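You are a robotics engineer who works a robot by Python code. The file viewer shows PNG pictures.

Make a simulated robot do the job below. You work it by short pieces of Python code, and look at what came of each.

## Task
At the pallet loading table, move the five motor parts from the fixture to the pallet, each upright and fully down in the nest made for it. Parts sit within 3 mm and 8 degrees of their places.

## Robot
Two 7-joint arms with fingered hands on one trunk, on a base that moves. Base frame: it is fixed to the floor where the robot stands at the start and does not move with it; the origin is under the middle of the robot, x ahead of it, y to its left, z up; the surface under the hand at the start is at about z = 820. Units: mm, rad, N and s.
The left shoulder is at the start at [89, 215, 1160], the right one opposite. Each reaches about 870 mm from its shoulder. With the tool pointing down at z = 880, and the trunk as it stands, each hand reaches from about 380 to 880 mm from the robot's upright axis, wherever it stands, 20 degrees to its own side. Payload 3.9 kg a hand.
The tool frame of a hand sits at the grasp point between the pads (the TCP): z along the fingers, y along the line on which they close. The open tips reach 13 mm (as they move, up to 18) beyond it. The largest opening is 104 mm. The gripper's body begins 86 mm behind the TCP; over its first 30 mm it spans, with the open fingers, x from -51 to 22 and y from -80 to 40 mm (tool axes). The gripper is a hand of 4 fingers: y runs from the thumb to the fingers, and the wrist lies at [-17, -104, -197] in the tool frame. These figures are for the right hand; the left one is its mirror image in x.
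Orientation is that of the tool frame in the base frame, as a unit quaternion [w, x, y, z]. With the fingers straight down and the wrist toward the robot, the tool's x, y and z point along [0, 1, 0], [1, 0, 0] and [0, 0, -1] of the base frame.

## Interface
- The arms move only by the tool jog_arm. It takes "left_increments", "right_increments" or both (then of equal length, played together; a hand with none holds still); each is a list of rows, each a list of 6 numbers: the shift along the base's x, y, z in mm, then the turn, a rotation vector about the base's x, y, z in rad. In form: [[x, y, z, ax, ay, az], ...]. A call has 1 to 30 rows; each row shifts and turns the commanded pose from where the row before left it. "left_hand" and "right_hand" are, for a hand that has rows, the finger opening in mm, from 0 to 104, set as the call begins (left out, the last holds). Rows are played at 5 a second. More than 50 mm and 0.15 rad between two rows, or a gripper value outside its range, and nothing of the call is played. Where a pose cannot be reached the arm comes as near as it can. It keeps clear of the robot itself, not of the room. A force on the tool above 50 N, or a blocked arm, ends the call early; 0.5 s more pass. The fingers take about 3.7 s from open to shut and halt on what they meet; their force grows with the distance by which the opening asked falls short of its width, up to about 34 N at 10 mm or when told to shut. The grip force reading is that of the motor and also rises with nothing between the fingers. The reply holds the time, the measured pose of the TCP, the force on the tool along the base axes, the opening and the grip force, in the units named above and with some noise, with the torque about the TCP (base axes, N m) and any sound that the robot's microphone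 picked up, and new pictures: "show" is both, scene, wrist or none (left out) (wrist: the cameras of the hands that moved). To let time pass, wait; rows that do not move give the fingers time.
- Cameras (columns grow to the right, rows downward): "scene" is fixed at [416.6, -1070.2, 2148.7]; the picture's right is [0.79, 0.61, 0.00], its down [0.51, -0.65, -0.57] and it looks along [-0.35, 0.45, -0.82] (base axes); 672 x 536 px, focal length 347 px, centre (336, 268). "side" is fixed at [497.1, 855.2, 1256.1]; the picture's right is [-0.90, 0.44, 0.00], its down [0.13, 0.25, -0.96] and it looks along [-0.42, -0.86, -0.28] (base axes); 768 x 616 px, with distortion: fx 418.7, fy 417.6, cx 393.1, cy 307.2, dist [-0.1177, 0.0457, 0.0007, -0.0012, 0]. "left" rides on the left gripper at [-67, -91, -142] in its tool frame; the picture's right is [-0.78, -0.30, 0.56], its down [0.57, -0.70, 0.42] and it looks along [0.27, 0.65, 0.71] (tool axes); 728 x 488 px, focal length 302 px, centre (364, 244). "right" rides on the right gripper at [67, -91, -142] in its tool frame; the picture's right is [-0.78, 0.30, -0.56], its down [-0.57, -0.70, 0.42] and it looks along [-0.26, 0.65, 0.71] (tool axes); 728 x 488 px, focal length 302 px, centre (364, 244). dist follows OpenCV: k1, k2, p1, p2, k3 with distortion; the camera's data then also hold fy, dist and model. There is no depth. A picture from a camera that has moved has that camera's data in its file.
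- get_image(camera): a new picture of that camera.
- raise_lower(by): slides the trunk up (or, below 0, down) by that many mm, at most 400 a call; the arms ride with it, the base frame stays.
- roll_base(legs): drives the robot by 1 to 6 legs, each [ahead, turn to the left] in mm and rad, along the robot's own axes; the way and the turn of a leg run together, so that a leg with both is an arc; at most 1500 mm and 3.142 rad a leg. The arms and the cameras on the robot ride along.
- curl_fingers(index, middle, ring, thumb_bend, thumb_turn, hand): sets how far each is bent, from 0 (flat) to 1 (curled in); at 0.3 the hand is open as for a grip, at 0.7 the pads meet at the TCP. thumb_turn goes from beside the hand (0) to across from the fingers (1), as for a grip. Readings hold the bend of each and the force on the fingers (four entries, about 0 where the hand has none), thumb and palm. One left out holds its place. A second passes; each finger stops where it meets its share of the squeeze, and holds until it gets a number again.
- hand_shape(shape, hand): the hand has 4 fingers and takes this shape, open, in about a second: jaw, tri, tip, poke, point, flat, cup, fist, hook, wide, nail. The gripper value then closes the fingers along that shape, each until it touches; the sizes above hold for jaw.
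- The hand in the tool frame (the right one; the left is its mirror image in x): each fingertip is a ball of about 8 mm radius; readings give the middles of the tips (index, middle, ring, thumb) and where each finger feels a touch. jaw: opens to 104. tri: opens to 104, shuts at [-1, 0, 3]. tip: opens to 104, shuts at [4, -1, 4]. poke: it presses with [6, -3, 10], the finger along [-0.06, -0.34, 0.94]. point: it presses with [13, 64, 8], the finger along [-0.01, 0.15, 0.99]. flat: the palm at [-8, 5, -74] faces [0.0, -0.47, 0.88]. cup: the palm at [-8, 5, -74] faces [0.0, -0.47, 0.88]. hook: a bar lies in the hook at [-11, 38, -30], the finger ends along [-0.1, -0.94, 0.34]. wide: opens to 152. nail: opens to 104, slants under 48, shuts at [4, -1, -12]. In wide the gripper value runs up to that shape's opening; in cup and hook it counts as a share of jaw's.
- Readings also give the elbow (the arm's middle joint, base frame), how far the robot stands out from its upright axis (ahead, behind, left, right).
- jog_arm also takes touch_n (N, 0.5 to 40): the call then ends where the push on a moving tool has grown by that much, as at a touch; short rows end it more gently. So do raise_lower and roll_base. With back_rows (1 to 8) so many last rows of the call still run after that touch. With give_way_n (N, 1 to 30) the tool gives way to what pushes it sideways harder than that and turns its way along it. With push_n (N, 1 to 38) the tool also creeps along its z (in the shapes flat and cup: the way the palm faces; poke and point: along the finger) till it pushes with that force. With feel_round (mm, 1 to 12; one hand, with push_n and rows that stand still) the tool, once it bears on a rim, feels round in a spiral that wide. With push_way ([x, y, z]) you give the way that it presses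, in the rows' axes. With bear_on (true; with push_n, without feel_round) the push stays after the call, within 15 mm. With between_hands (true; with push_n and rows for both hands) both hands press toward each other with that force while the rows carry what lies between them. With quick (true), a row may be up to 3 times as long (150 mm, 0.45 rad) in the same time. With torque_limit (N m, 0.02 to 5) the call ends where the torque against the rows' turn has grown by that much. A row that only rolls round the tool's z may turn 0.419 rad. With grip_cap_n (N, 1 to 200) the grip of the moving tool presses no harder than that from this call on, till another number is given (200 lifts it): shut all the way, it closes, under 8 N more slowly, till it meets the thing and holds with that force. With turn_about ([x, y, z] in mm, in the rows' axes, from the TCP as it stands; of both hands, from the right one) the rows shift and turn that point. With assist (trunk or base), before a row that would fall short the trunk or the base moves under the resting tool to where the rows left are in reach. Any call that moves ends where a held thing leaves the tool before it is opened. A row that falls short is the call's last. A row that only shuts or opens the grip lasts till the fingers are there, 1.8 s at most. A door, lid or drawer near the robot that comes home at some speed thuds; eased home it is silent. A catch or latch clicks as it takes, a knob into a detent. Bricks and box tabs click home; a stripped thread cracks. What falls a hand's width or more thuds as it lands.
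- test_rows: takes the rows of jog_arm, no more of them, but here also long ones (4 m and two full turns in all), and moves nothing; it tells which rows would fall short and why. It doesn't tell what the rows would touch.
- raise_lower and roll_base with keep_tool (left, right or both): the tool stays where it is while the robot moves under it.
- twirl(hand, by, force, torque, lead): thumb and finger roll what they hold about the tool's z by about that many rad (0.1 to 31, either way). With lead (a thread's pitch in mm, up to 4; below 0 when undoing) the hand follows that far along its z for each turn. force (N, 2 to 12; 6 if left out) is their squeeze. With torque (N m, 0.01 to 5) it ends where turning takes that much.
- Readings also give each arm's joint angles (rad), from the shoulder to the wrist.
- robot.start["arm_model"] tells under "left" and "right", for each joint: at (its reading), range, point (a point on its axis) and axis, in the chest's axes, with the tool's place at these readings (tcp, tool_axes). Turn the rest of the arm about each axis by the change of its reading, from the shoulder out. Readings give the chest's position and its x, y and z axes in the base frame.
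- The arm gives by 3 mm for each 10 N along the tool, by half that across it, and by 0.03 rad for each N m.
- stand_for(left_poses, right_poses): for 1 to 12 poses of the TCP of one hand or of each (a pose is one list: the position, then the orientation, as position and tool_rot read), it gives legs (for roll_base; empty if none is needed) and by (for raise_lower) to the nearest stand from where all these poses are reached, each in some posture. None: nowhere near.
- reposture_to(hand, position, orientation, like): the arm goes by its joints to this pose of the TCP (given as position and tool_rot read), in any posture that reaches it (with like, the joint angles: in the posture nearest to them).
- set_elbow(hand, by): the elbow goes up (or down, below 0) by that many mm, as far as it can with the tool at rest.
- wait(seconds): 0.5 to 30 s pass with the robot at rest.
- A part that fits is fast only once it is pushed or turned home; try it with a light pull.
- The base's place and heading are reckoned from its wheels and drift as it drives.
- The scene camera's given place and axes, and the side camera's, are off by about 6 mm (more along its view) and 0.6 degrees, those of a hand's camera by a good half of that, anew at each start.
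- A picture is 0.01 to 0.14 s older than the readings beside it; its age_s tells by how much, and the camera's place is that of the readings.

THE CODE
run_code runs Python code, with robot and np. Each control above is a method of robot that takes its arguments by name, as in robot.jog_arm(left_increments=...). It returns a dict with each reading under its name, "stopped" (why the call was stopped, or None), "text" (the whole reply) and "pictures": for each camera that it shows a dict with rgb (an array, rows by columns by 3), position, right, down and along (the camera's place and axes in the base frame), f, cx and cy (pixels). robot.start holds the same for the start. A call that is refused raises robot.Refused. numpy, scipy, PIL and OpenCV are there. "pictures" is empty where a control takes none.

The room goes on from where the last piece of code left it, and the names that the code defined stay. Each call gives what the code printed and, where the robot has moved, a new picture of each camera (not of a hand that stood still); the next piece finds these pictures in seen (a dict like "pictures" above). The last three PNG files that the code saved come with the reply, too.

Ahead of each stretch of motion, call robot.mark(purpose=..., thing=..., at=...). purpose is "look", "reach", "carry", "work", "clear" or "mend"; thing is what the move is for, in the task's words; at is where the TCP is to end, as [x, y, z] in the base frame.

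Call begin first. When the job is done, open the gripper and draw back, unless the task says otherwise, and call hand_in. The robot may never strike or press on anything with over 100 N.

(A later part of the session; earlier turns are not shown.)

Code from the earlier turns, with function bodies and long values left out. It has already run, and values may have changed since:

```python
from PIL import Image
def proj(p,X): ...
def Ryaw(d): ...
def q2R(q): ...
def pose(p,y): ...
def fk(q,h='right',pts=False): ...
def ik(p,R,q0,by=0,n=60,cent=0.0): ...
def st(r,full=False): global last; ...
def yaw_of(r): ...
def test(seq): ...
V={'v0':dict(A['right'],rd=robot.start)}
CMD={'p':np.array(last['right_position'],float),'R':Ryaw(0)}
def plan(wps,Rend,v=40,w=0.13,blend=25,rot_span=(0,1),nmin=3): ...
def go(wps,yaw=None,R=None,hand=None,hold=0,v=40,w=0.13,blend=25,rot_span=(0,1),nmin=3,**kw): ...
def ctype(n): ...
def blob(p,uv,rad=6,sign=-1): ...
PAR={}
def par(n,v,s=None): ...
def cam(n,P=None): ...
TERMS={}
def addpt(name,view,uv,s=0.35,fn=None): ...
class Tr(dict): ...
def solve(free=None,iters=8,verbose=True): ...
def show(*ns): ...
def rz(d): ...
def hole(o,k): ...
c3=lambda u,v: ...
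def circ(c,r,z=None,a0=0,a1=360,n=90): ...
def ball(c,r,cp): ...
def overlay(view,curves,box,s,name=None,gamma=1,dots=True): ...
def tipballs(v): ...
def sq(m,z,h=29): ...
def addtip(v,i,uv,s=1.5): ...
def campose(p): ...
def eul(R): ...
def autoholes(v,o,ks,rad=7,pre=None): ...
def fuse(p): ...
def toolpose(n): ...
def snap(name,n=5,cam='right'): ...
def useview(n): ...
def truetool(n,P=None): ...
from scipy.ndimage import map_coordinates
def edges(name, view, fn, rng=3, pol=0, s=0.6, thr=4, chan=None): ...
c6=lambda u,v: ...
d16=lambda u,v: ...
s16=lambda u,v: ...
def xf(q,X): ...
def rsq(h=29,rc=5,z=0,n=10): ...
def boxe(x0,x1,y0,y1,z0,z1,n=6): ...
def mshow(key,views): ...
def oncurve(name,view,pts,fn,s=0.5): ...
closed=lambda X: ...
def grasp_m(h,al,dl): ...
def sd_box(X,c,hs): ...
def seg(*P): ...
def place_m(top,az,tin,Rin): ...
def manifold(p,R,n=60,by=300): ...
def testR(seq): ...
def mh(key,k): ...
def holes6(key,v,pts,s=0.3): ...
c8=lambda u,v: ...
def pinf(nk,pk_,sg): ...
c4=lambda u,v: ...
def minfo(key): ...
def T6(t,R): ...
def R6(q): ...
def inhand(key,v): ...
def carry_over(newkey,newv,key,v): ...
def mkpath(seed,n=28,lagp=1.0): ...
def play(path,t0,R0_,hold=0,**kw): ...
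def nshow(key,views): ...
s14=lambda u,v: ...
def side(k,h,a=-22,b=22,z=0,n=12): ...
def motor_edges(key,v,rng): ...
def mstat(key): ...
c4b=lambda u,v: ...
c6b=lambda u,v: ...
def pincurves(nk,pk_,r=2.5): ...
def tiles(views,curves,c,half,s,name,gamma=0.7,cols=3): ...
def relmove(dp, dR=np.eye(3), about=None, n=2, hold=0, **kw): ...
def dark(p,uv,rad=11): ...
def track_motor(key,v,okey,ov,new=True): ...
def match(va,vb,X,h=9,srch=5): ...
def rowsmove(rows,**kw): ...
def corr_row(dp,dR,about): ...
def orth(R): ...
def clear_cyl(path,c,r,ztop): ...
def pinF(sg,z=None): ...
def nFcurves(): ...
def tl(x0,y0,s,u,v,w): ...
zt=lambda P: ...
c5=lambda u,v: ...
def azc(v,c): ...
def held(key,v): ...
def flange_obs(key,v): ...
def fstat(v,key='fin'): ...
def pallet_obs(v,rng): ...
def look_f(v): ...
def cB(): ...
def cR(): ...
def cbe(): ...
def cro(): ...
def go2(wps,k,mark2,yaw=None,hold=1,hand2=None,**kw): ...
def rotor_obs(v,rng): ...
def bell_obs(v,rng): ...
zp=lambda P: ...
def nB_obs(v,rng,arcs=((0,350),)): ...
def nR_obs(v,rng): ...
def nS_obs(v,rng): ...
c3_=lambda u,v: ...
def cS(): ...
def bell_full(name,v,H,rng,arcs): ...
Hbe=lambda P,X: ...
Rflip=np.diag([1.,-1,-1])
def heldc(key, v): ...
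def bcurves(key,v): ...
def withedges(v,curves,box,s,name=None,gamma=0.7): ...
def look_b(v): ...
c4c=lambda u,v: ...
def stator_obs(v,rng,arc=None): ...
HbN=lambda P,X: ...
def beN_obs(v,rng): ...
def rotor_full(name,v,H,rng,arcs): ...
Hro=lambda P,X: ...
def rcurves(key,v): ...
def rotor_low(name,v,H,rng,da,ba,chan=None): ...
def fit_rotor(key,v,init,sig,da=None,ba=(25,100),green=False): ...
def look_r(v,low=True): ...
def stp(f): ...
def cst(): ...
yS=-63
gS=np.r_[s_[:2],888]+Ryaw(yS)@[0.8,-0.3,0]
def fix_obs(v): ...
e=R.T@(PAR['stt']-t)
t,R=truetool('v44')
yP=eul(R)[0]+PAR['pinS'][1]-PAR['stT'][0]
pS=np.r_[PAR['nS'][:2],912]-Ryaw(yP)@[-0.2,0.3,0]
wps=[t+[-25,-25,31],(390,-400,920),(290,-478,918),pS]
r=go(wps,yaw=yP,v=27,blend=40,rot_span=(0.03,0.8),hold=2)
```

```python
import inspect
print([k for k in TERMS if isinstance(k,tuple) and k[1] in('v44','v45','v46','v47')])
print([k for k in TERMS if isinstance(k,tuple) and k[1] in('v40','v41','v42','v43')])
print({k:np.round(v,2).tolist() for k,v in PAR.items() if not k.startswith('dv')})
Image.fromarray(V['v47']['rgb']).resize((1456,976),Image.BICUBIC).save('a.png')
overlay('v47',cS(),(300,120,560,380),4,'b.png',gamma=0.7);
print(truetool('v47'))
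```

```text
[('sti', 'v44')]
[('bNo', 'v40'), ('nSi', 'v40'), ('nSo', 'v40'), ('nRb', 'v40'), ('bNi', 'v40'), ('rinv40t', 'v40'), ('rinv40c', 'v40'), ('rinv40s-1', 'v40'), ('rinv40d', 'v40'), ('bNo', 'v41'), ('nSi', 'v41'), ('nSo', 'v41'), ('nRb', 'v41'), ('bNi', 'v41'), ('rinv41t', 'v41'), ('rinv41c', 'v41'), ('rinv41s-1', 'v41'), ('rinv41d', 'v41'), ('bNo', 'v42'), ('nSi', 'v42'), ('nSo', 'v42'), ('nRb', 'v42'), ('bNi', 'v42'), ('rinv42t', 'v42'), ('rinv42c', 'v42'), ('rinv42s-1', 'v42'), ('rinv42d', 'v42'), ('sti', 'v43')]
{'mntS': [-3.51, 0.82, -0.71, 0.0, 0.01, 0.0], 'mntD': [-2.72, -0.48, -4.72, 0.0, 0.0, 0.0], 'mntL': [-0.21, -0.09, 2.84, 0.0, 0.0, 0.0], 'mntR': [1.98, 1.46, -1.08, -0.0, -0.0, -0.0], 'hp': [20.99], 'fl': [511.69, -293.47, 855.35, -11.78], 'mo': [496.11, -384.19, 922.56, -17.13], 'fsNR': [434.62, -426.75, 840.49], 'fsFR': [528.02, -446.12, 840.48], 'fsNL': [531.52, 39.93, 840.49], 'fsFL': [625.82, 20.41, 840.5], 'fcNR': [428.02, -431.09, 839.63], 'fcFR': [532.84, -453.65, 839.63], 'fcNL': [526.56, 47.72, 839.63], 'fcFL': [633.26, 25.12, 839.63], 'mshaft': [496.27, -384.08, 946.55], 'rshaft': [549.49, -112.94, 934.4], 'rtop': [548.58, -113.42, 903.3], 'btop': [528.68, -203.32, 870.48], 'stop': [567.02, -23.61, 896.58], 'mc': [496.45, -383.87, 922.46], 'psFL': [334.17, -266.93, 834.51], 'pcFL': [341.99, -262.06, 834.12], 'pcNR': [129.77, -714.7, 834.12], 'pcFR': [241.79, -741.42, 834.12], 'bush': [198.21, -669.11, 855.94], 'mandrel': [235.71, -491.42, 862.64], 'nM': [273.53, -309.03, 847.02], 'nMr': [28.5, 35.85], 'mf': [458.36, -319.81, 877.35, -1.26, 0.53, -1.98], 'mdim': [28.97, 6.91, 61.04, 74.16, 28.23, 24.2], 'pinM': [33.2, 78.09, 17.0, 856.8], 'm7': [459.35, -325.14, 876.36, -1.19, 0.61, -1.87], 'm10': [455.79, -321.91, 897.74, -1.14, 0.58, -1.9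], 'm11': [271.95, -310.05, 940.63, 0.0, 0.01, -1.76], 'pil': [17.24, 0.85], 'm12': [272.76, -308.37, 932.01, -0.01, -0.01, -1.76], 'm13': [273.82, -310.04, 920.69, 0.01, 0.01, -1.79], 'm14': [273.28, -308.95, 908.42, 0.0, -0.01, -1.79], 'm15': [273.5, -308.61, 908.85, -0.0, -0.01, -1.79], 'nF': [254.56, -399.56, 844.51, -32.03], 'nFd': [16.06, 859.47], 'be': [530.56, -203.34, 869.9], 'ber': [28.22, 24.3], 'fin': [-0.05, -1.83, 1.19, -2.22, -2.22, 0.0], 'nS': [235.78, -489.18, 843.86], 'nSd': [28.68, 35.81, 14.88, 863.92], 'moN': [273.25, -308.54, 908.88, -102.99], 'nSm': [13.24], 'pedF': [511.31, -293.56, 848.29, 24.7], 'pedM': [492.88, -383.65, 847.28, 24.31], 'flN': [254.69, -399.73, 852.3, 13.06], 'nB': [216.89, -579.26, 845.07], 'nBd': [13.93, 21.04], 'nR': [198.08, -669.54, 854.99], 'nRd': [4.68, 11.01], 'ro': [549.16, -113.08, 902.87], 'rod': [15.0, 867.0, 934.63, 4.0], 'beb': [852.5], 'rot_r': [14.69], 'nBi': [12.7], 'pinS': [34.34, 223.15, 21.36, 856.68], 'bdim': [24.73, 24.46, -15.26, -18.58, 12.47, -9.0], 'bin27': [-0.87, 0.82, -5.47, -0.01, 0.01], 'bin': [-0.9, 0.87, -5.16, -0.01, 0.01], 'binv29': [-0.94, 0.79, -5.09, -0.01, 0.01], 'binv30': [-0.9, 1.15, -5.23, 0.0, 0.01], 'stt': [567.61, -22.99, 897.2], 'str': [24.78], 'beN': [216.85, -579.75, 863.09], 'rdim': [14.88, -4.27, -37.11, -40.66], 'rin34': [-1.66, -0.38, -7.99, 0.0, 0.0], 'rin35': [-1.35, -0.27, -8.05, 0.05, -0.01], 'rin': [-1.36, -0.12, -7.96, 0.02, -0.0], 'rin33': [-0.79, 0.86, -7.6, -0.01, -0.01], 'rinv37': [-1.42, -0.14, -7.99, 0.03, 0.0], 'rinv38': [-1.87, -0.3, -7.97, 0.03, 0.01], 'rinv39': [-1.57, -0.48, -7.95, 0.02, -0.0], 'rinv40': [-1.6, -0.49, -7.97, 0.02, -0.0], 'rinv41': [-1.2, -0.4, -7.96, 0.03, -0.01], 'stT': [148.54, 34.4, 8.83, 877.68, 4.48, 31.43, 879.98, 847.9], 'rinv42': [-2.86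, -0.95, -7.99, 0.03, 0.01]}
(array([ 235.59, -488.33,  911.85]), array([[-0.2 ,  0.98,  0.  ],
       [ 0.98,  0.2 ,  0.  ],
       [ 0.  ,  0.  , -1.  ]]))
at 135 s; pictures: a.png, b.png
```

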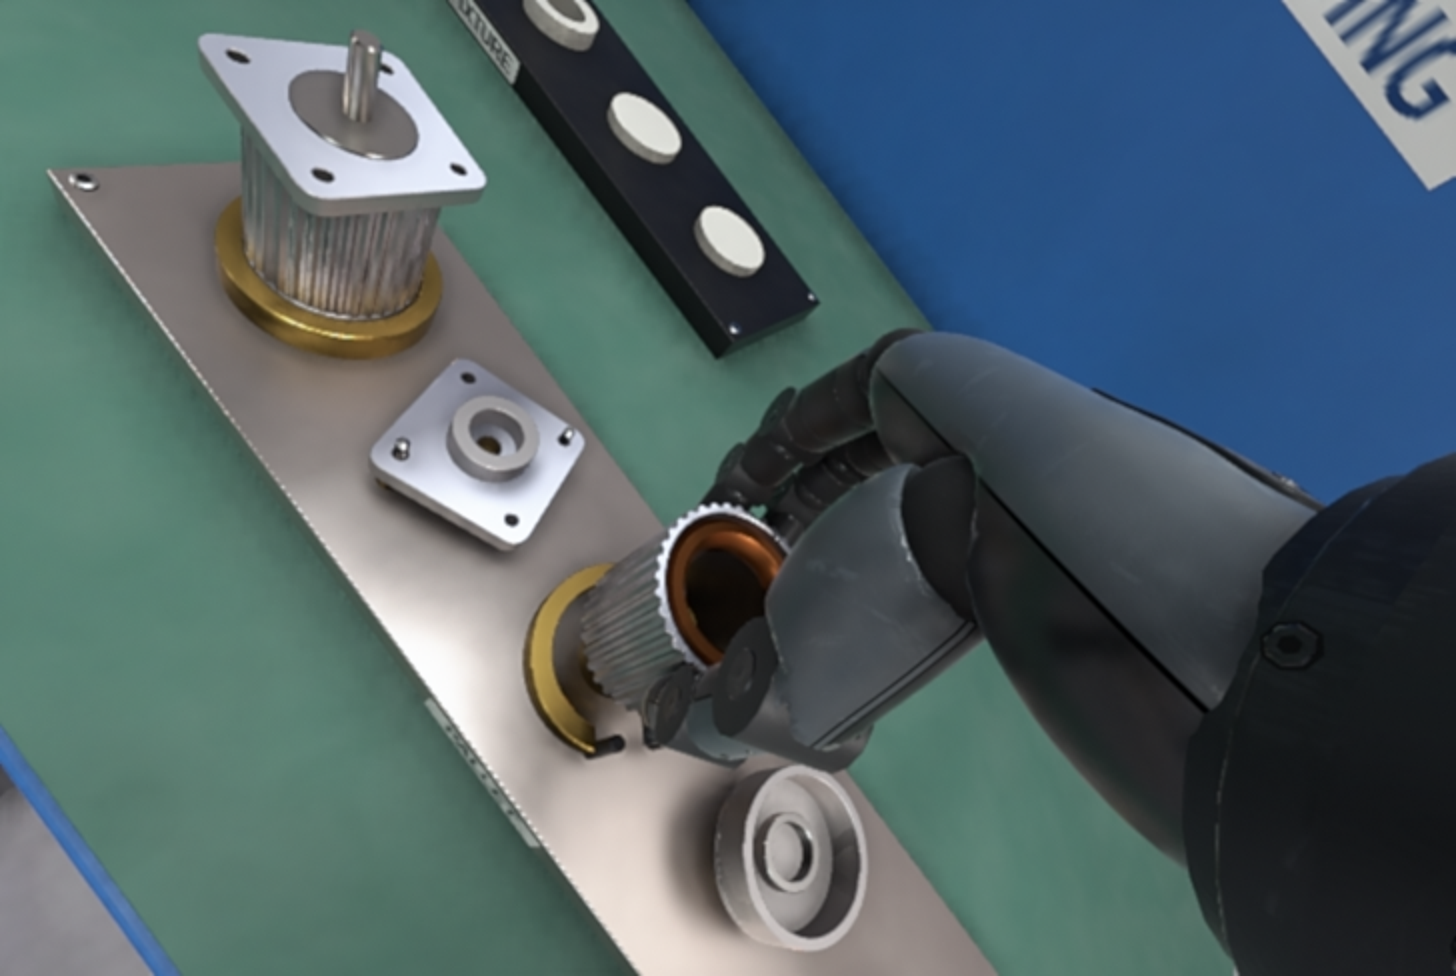

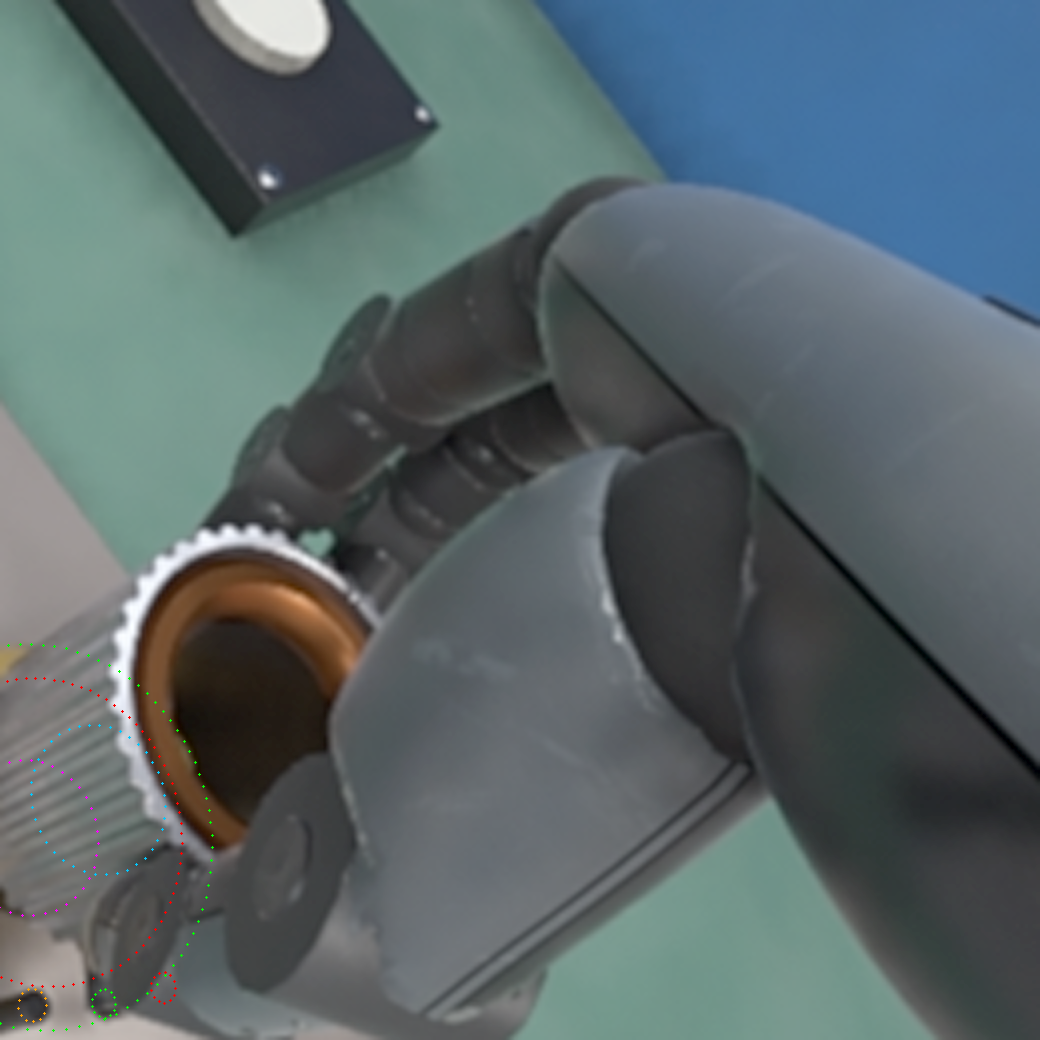

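```python
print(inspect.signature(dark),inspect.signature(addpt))
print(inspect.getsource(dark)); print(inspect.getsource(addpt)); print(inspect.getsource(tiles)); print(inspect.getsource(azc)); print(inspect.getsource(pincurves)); print(Rflip)
box=(250,240,410,400)
ims=[overlay(v,[],box,4,gamma=0.7) for v in ['v44','v45','v46','v47']]
Image.fromarray(np.vstack([np.hstack(ims[:2]),np.hstack(ims[2:])])).save('a.png')
overlay('v44',cst(),box,7,'b.png',gamma=0.7);
overlay('v47',cS(),box,7,'c.png',gamma=0.7);
```

```text
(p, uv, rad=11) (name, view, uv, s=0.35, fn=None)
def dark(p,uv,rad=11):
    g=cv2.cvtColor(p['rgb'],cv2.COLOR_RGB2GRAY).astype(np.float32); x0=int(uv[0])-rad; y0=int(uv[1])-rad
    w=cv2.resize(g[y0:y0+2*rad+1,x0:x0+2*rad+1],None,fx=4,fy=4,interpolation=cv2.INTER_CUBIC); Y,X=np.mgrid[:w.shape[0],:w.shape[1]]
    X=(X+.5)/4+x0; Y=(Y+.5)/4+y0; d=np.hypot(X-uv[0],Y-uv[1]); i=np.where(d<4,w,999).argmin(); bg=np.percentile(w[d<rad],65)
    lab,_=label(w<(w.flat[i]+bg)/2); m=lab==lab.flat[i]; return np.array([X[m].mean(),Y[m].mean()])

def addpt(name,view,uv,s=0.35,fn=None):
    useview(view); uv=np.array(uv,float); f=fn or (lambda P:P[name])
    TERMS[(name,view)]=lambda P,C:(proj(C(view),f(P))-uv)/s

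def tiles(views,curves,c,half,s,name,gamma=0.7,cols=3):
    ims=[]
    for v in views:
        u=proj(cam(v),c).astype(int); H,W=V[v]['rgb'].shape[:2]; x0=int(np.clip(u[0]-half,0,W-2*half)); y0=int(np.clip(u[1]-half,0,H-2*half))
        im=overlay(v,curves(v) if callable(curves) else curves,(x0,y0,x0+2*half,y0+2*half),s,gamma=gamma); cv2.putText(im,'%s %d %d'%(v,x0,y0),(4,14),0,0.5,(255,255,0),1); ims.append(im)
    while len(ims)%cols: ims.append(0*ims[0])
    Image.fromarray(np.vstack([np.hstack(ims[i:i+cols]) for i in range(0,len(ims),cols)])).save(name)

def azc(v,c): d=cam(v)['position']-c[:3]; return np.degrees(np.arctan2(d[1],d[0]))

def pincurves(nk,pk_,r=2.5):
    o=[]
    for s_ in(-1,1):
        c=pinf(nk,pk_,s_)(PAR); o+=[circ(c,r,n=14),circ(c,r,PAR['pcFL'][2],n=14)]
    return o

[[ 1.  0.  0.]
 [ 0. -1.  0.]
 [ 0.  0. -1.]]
at 135 s; pictures: a.png, b.png, c.png
```

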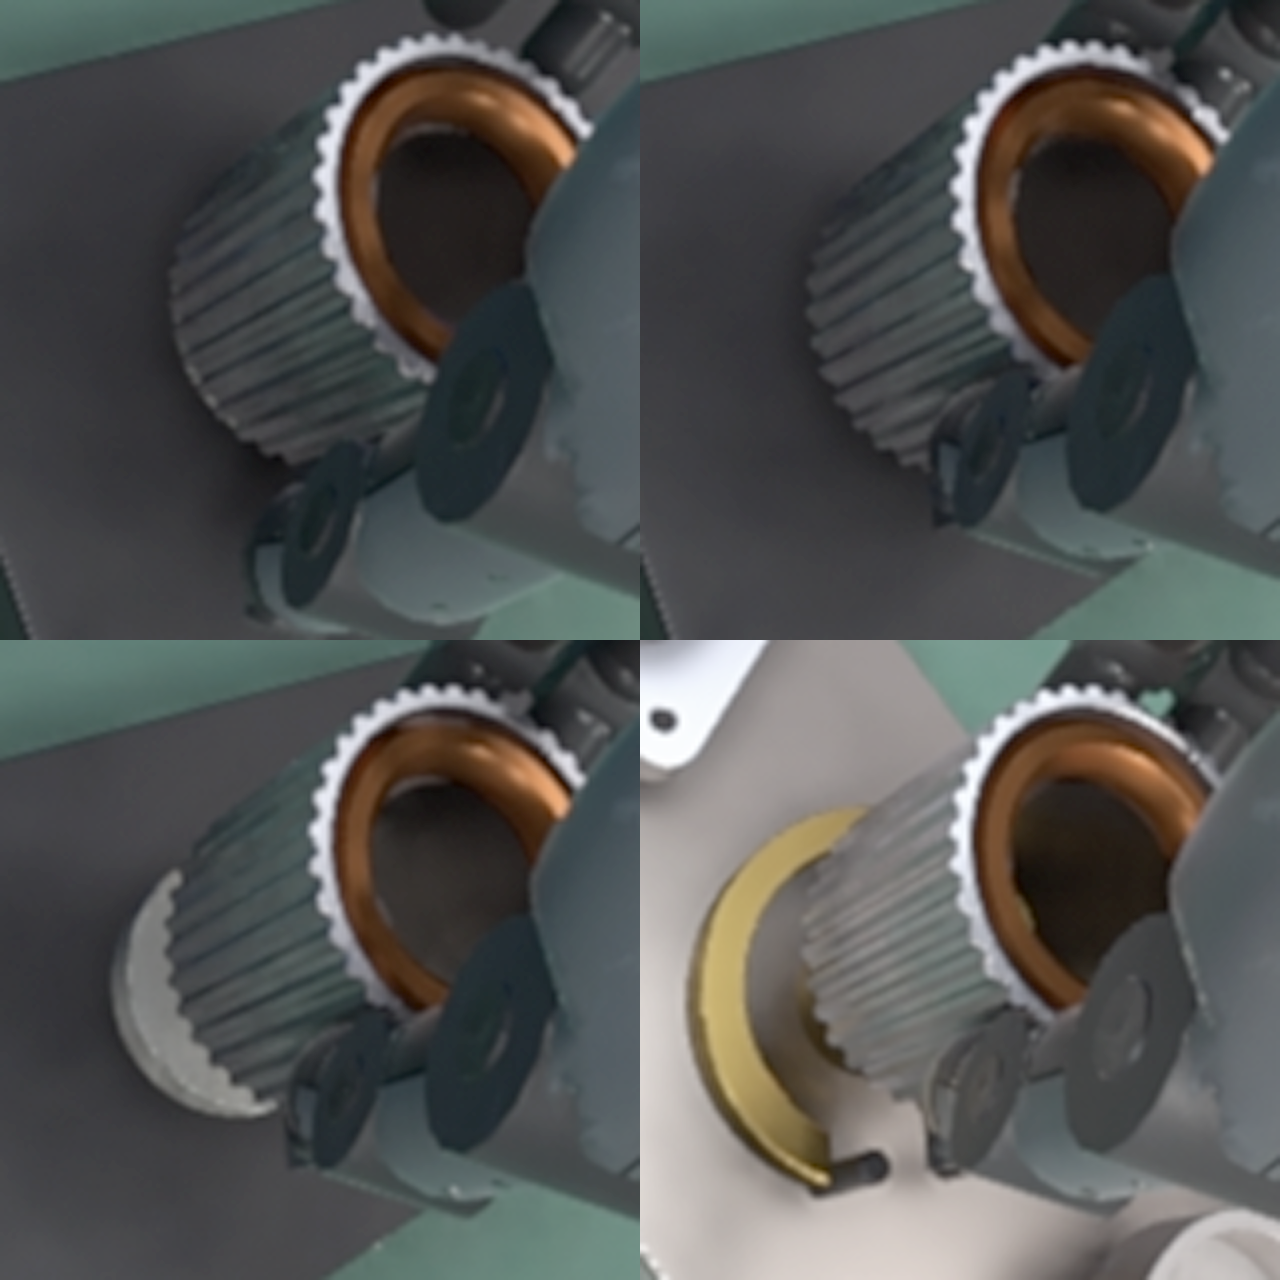

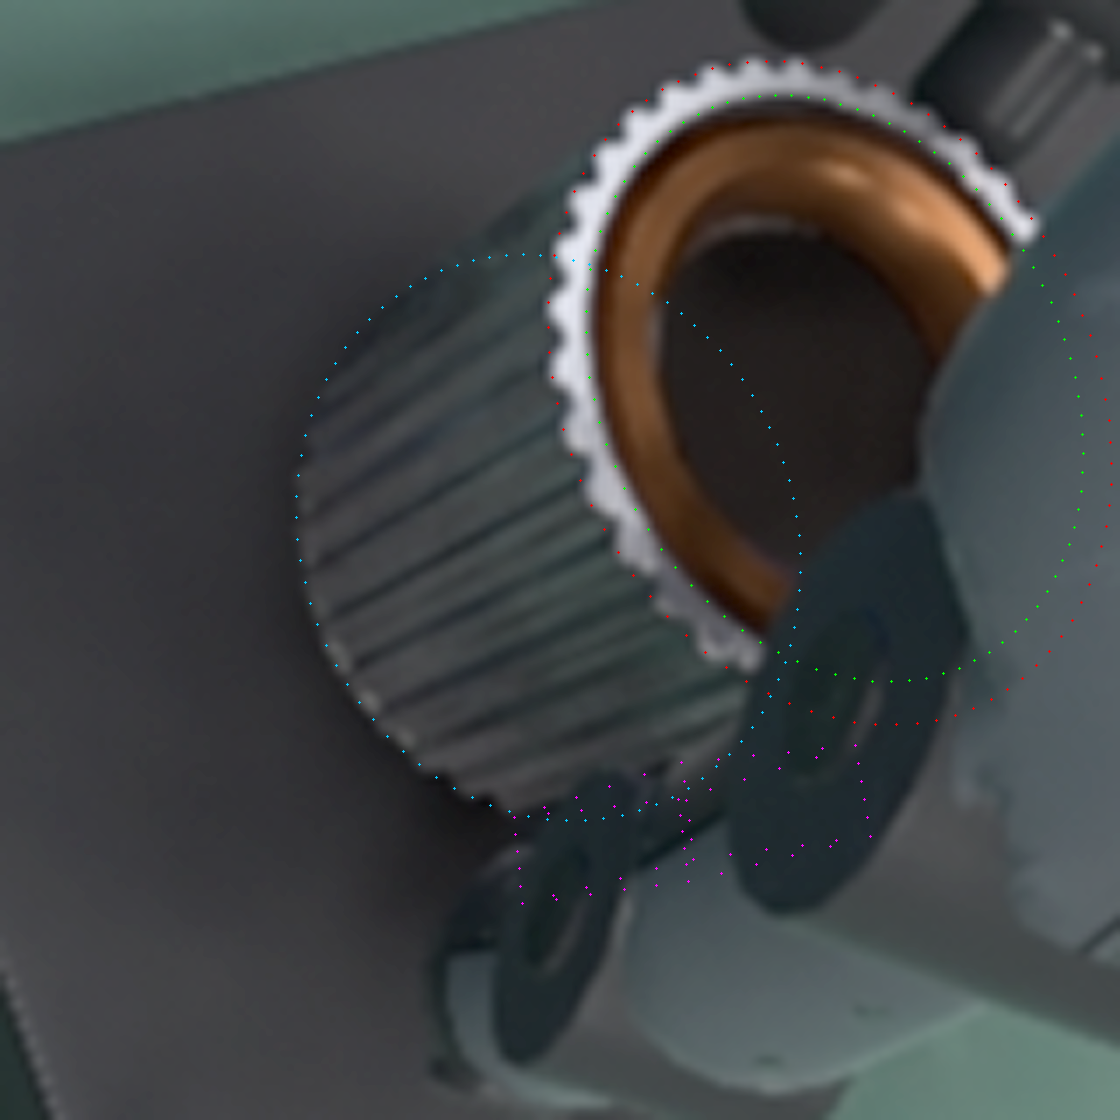

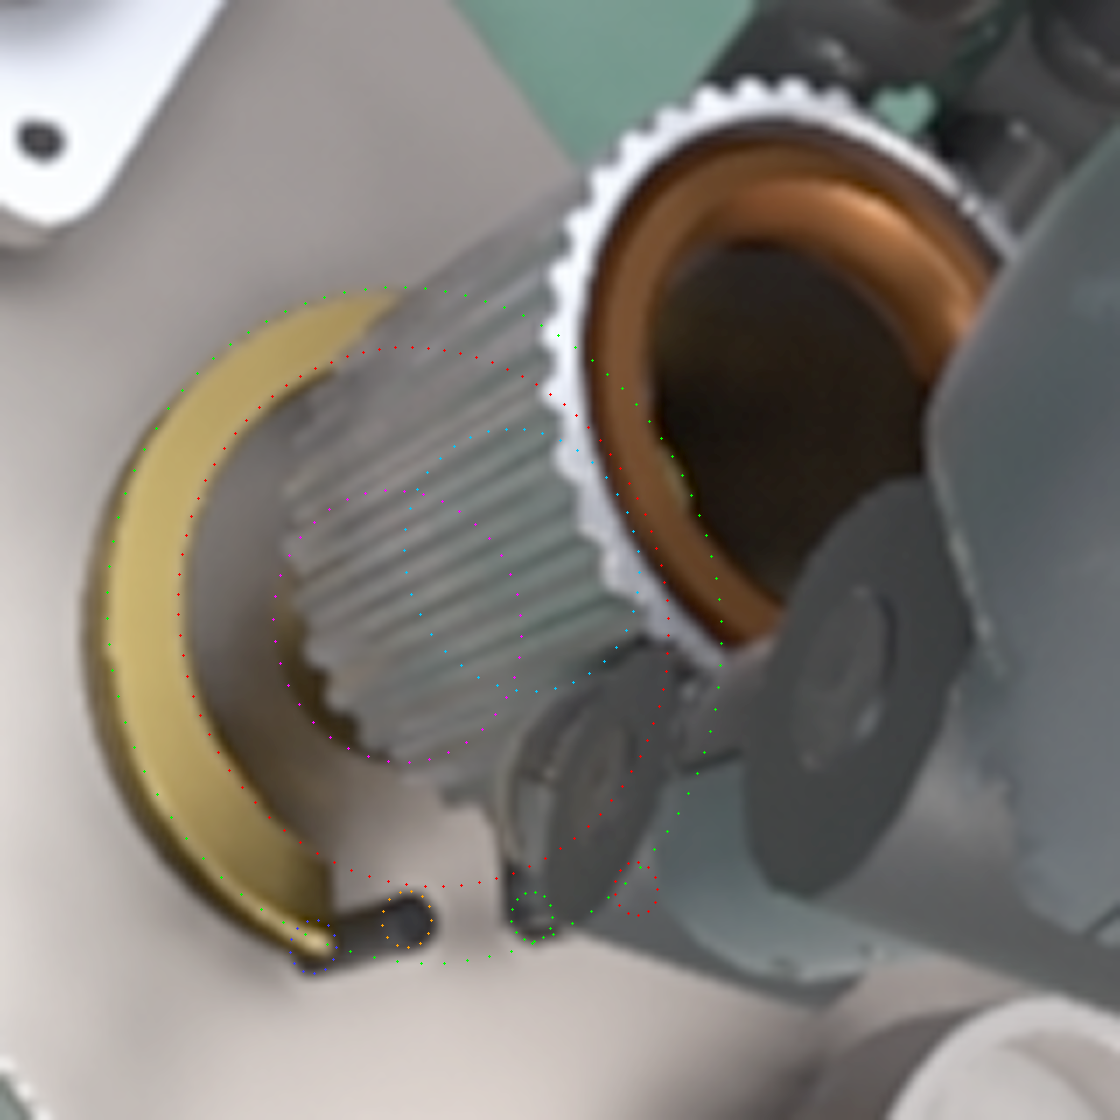

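```python
def samp(v,X,ch=None):
    c=cam(v); uv=proj(c,X.reshape(-1,3))-0.5; im=c['rgb'].astype(float)
    return np.stack([map_coordinates(im[...,k],[uv[:,1],uv[:,0]],order=3,mode='nearest') for k in range(3)],-1).reshape(X.shape[:-1]+(3,))
def sin_obs(v,rng,init=None):
    k='sin'+v
    par(k,init if init is not None else [-0.2,0,-9,0,0],[3,3,0.5,0.02,0.02]); H=heldc(k,v)
    # local azimuth: x = tool x, y = -tool y
    d=edges(k+'i',v,lambda P:H(P,circ([0,0,0],P['str'][0],a0=-150,a1=70,n=36)),rng,pol=1,thr=8)
    return k,H,d
for v in ['v44','v45','v46','v47']:
    for rng in(3,1.5):
        k,H,d=sin_obs(v,rng,[-0.83,1.37,-9,0,0] if v=='v44' else None); solve([k],verbose=False)
    show(k); print(np.round(sin_obs(v,1.5,[-0.83,1.37,-9,0,0] if v=='v44' else None)[2],1))
def scur(v):
    H=heldc('sin'+v,v); return [H(PAR,circ([0,0,0],PAR['str'][0])),H(PAR,circ([0,0,0],28)),H(PAR,circ([0,0,-49.3],28))]
ims=[withedges(v,scur(v),box,4,gamma=0.7) for v in ['v44','v45','v46','v47']]
Image.fromarray(np.vstack([np.hstack(ims[:2]),np.hstack(ims[2:])])).save('a.png')
def unwrap(v):
    H=heldc('sin'+v,v); a=np.radians(np.arange(-170,130,0.25))
    rr=np.arange(22,31,0.125); X=np.stack(np.broadcast_arrays(rr[:,None]*np.cos(a),rr[:,None]*np.sin(a),0*a),-1); top=samp(v,H(PAR,X.reshape(-1,3)).reshape(X.shape))
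    zz=np.arange(3,-56,-0.25); X=np.stack(np.broadcast_arrays(27.8*np.cos(a),27.8*np.sin(a),zz[:,None]),-1); side=samp(v,H(PAR,X.reshape(-1,3)).reshape(X.shape))
    return top,side
im=np.vstack([np.vstack(unwrap(v)) for v in ['v44','v45','v46','v47']]); Image.fromarray((255*(np.clip(im,0,255)/255)**0.7).astype(np.uint8)).save('b.png')
```

```text
sinv44 [-0.83  1.46 -9.02 -0.    0.  ] +- [0.19 0.38 0.49 0.01 0.01]
[ 0.  -0.1  0.1 -0.1  0.2  0.1 -0.1 -0.1 -0.5  0.   0.2  0.2  0.   0.   0.   0.1 -0.   0.1  0.  -0.1 -0.  -0.   0.   0.1 -0.2 -0.1  0.  -0.  -0.1  0.2  0. ]
sinv45 [-1.12 -0.05 -9.02 -0.    0.  ] +- [0.19 0.38 0.49 0.01 0.01]
[-0.  -0.4  0.3  0.5 -0.2 -0.3  0.2  0.  -0.2  0.1  0.1 -0.1  0.   0.   0.1 -0.   0.  -0.  -0.  -0.   0.1 -0.1 -0.2  0.  -0.1 -0.   0.2  0.1 -0.1  0.1]
sinv46 [-0.99 -1.05 -8.97 -0.    0.02] +- [0.19 0.38 0.49 0.01 0.01]
[-0.2 -0.2  0.1 -0.1 -0.4 -0.2  0.2  0.1  0.3  0.2  0.2  0.1  0.1 -0.  -0.1 -0.1 -0.2 -0.1 -0.1 -0.1 -0.1  0.1  0.1 -0.1 -0.1  0.   0.1  0.1 -0.   0.2]
sinv47 [-0.93 -1.15 -8.97  0.01  0.02] +- [0.19 0.38 0.49 0.01 0.01]
[-0.   0.1  0.  -0.2 -0.3 -0.3 -0.3 -0.2  0.1  0.5  0.4  0.3  0.2  0.1 -0.  -0.  -0.  -0.2 -0.2 -0.2 -0.2  0.  -0.  -0.2 -0.1 -0.1  0.   0.3  0.1  0.1]
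at 135 s; pictures: a.png, b.png
```

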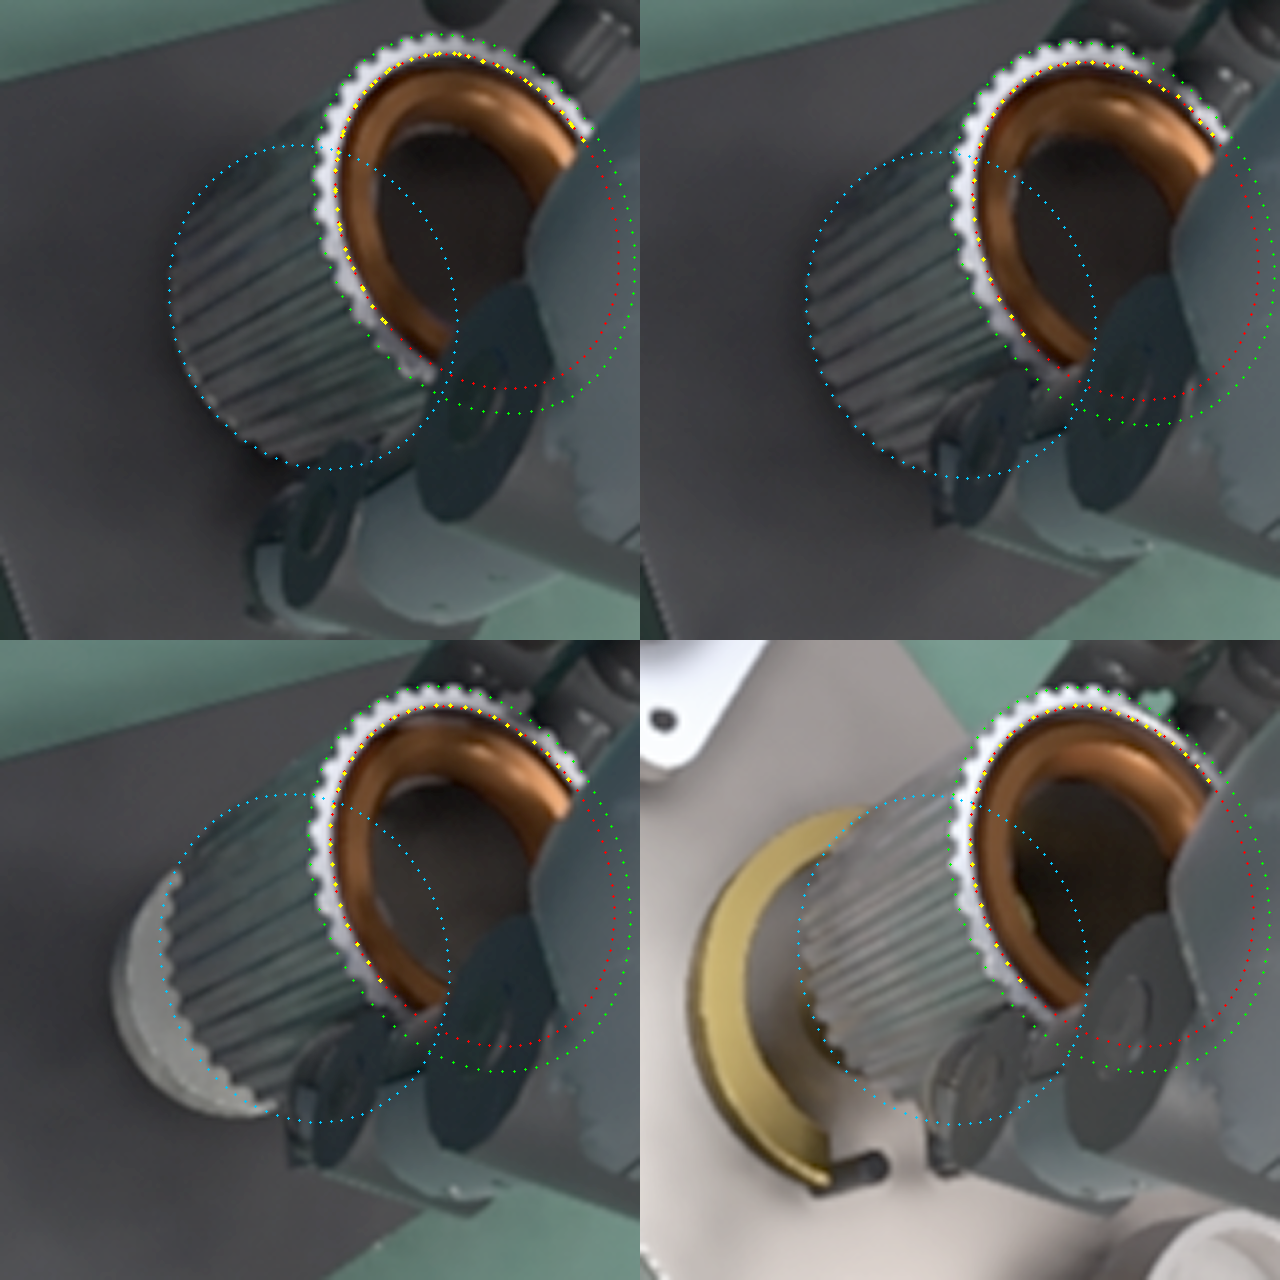

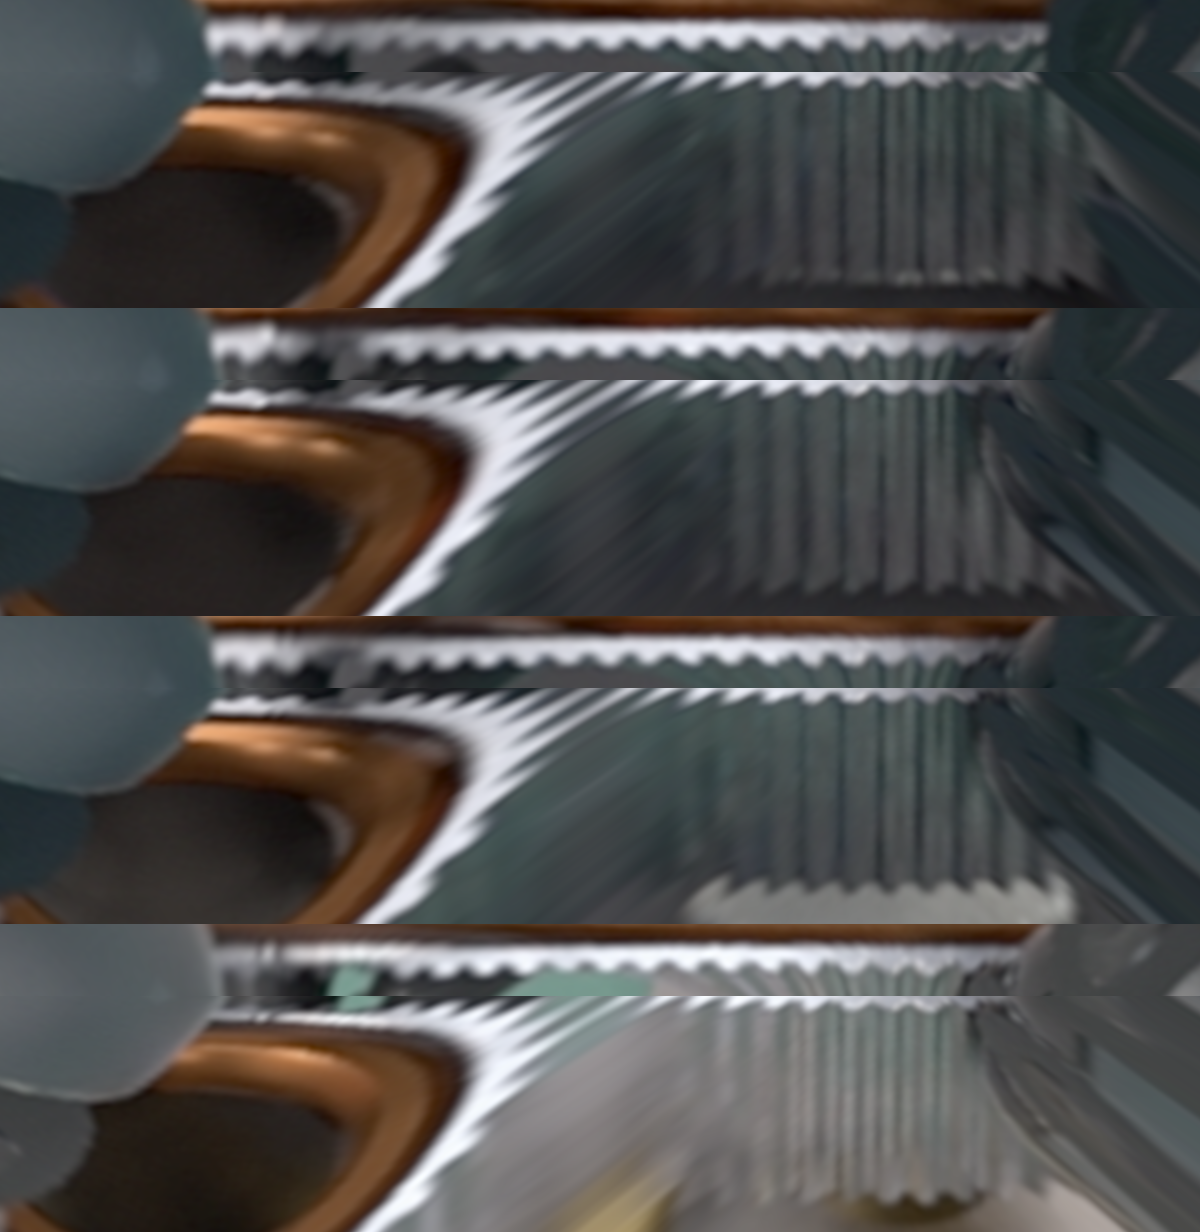

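```python
def phase(v,H,ac,r,z,w=20):
    a=np.arange(ac-w,ac+w,0.25); ar=np.radians(a); r=np.atleast_1d(r); z=np.atleast_1d(z)
    g=np.mean([samp(v,H(PAR,np.c_[r_*np.cos(ar),r_*np.sin(ar),np.full(len(a),z_)])).mean(-1) for r_ in r for z_ in z],0)
    W=np.hanning(len(a)); g=g-np.polyval(np.polyfit(a-ac,g,1,w=np.sqrt(W)+1e-6),a-ac); c=(W*g*np.exp(1j*36*ar)).sum()/W.sum()*2
    return np.degrees(np.angle(c))/36,abs(c)
acs=[-55,-40,-25,-10,5,20,35,50,62]
for v in ['v44','v45','v46','v47']:
    H=heldc('sin'+v,v); ph=np.array([phase(v,H,a,[27.2,27.5],0) for a in acs]); print(v,'top',np.round(ph[:,0],2),np.round(ph[:,1]), 'mean',ph[:,0].mean().round(2))
    for ac in(30,45,60):
        ph=np.array([phase(v,H,ac,27.6,np.arange(z-3,z+3.1)) for z in(-6,-14,-22,-30,-38,-43)]+[phase(v,H,ac,[27.2,27.5],-49.3)]); print('   side',ac,np.round(ph[:,0],2),np.round(ph[:,1]))
print([k for k in TERMS if isinstance(k,tuple) and k[1] in('v36','v37','v28','v29','v30','v20','v21')])
```

```text
v44 top [2.22 2.08 2.16 2.31 2.54 2.71 3.03 3.49 3.63] [37. 49. 62. 69. 74. 74. 66. 51. 35.] mean 2.69
   side 30 [-4.15 -4.64 -4.45 -4.43 -4.44 -4.52  5.  ] [4. 4. 6. 8. 6. 5. 3.]
   side 45 [-4.36  4.84 -4.81 -4.66 -4.55 -4.52 -4.06] [3. 5. 6. 6. 6. 7. 6.]
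   side 60 [-4.66  4.75 -4.77 -4.84 -4.9  -4.83 -3.13] [ 4.  4.  5.  6.  6.  6. 11.]
v45 top [2.14 2.15 2.32 2.45 2.54 2.68 3.1  3.49 3.22] [55. 62. 63. 69. 75. 76. 73. 54. 34.] mean 2.68
   side 30 [-4.6  -4.49 -4.54 -4.47 -4.39 -4.55  2.95] [ 6.  6.  8.  8.  9.  6. 10.]
   side 45 [ 4.63 -4.63 -4.84 -4.79 -4.6  -4.67  3.33] [ 4.  5.  7.  7.  8.  8. 12.]
   side 60 [ 4.58 -4.51 -4.97 -4.81 -4.84 -4.8   3.75] [ 3.  4.  8.  8.  9. 10. 11.]
v46 top [1.68 1.76 2.   2.19 2.39 2.66 2.97 3.17 2.69] [55. 60. 61. 67. 72. 70. 67. 47. 26.] mean 2.39
   side 30 [-4.58  4.9  -4.71 -4.91 -4.95 -4.29 -3.21] [ 4.  3.  4.  5.  6.  4. 14.]
   side 45 [-4.78  4.69 -4.84  4.77  4.89 -4.76 -3.15] [ 5.  5.  7.  5.  7.  7. 14.]
   side 60 [-4.13  4.89 -4.95  4.51  4.63 -4.91 -2.89] [ 4.  7.  9.  8.  8.  8. 15.]
v47 top [1.26 1.43 1.6  1.7  1.97 2.34 2.47 2.91 2.34] [62. 65. 55. 59. 66. 65. 60. 37. 27.] mean 2.0
   side 30 [ 0.62 -0.06 -0.04 -0.04 -0.44  2.94  1.23] [8. 6. 6. 7. 3. 1. 8.]
   side 45 [ 1.73  0.09  0.16  0.27 -1.17  4.46  1.87] [ 3.  2.  5.  4.  1.  3. 12.]
   side 60 [-0.71  0.01  0.17 -2.87  1.36  1.7   1.87] [ 4.  1.  2.  1.  1.  2. 20.]
[('finFL', 'v20'), ('finNL', 'v20'), ('postF2', 'v20'), ('moNFL', 'v20'), ('moNFR', 'v20'), ('moNNR', 'v20'), ('nMob', 'v20'), ('nSob', 'v20'), ('nSi', 'v20'), ('nSmb', 'v20'), ('nSmt', 'v20'), ('finFL', 'v21'), ('finNL', 'v21'), ('moNFL', 'v21'), ('moNFR', 'v21'), ('moNNR', 'v21'), ('nMob', 'v21'), ('nSob', 'v21'), ('nSi', 'v21'), ('nSmb', 'v21'), ('nSmt', 'v21'), ('pedF', 'v20'), ('pedF', 'v21'), ('fsNR', 'v28'), ('nBo0', 'v28'), ('nBi0', 'v28'), ('nRo', 'v28'), ('nRb', 'v28'), ('nSi', 'v28'), ('nSo', 'v28'), ('nSmt', 'v28'), ('nRi', 'v28'), ('pinS-1', 'v28'), ('pinS1', 'v28'), ('binro', 'v28'), ('binrn', 'v28'), ('binri', 'v28'), ('binfl',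 'v28'), ('binwb', 'v28'), ('binbb', 'v28'), ('nSi', 'v29'), ('nSo', 'v29'), ('nSmt', 'v29'), ('nSmb', 'v29'), ('binv29ro', 'v29'), ('binv29rn', 'v29'), ('binv29ri', 'v29'), ('binv29fl', 'v29'), ('binv29wb', 'v29'), ('binv29bb', 'v29'), ('nSi', 'v30'), ('nSo', 'v30'), ('nSmt', 'v30'), ('nSmb', 'v30'), ('binv30ro', 'v30'), ('binv30rn', 'v30'), ('binv30ri', 'v30'), ('binv30fl', 'v30'), ('binv30wb', 'v30'), ('binv30bb', 'v30'), ('nRo', 'v36'), ('nRb', 'v36'), ('nRi', 'v36'), ('nSi', 'v36'), ('nSo', 'v36'), ('bNi', 'v36'), ('bNo', 'v36'), ('rint', 'v36'), ('rinc', 'v36'), ('rins-1', 'v36'), ('rind', 'v36'), ('rinb', 'v36'), ('ringb', 'v36'), ('bNo', 'v37'), ('nSi', 'v37'), ('nSo', 'v37'), ('nRb', 'v37'), ('bNi', 'v37'), ('rinv37t', 'v37'), ('rinv37c', 'v37'), ('rinv37s-1', 'v37'), ('rinv37d', 'v37')]
at 135 s; pictures: none, as the robot has not moved
```

```python
H45=heldc('sinv45','v45')
REFtop={a:np.mean([phase(v,heldc('sin'+v,v),a,[27.2,27.5],0)[0] for v in('v44','v45')]) for a in acs[:-1]}
REFbot={a:phase('v45',H45,a,[27.2,27.5],-49.3)[0] for a in(30,45,60)}
def pol(r,a,z): return np.array([[r*np.cos(np.radians(a)),r*np.sin(np.radians(a)),z]])
def teeth_obs(v,botdark=False,bot=(45,60)):
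    k='sin'+v; H=heldc(k,v); par('sy'+v,[0.],[3.]); c=cam(v)
    for tag,z,REF,s in(('t',0,REFtop,0.25),('b',-49.3,{a:REFbot[a] for a in bot},0.3)):
        for a,p0 in REF.items():
            p,amp=phase(v,H,a,[27.2,27.5],z)
            if tag=='b' and botdark: p+=5
            dphi=(p-p0-PAR['sy'+v][0]+5)%10-5+PAR['sy'+v][0]
            u=proj(c,H(PAR,pol(27.35,a+dphi,z)))[0]; rad=proj(c,H(PAR,pol(28.35,a+dphi,z)))[0]-u; n=np.array([-rad[1],rad[0]])/np.linalg.norm(rad)
            if amp<6: TERMS.pop((k+tag+str(a),v),None); continue
            TERMS[(k+tag+str(a),v)]=lambda P,C,a=a,z=z,u=u,n=n,s=s:np.array([(proj(C(v),H(P,pol(27.35,a+P['sy'+v][0],z)))[0]-u)@n/s])
def radprof(v,H,ac,z,rr,w=10):
    a=np.radians(np.arange(ac-w,ac+w,0.25)); return np.array([samp(v,H(PAR,np.c_[r*np.cos(a),r*np.sin(a),np.full(len(a),z)])).mean() for r in rr])
def amp_r(v,H,ac,z,rr=np.arange(24.5,31,0.125)):
    A=np.array([phase(v,H,ac,r,z)[1] for r in rr]); j=A.argmax(); w=np.clip(A-0.7*A.max(),0,None); return (w*rr).sum()/w.sum(),A.max()
for it in range(3):
    for v in['v45','v46','v47']:
        sin_obs(v,1.5); teeth_obs(v,botdark=v=='v46',bot=(30,45,60) if v!='v47' else (45,60)); solve(['sin'+v,'sy'+v],verbose=False)
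for v in['v44','v45','v46','v47']:
    H=heldc('sin'+v,v); print(v,np.round(PAR['sin'+v][:3],2),np.degrees(PAR['sin'+v][3:]),PAR.get('sy'+v))
    print('  top r',[round(amp_r(v,H,a,0)[0],2) for a in(-55,-25,5,35,50)],' bottom r',[np.round(amp_r(v,H,a,-49.3),2) for a in(20,35,50,62)])
```

```text
v44 [-0.83  1.46 -9.02] [-0.05  0.15] None
  top r [np.float64(27.5), np.float64(27.37), np.float64(27.31), np.float64(27.32), np.float64(27.35)]  bottom r [array([27.53,  3.88]), array([25.43,  7.09]), array([26.73,  8.02]), array([27.11, 12.05])]
v45 [-1.13 -0.04 -9.  ] [-0.16  0.19] [0.01]
  top r [np.float64(27.64), np.float64(27.42), np.float64(27.33), np.float64(27.32), np.float64(27.34)]  bottom r [array([27.39,  7.79]), array([27.39, 11.12]), array([27.3 , 12.26]), array([26.71, 11.61])]
v46 [-1.   -1.   -8.74] [-0.44  1.59] [-0.13]
  top r [np.float64(27.58), np.float64(27.31), np.float64(27.25), np.float64(27.29), np.float64(27.22)]  bottom r [array([26.56, 23.71]), array([26.56, 21.49]), array([26.63, 24.46]), array([26.68, 26.67])]
v47 [-0.92 -1.14 -8.82] [0.01 1.59] [-0.53]
  top r [np.float64(27.68), np.float64(27.21), np.float64(27.17), np.float64(27.28), np.float64(27.44)]  bottom r [array([26.73,  9.3 ]), array([26.54, 12.29]), array([26.76, 20.6 ]), array([26.82, 27.3 ])]
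at 135 s; pictures: none, as the robot has not moved
```

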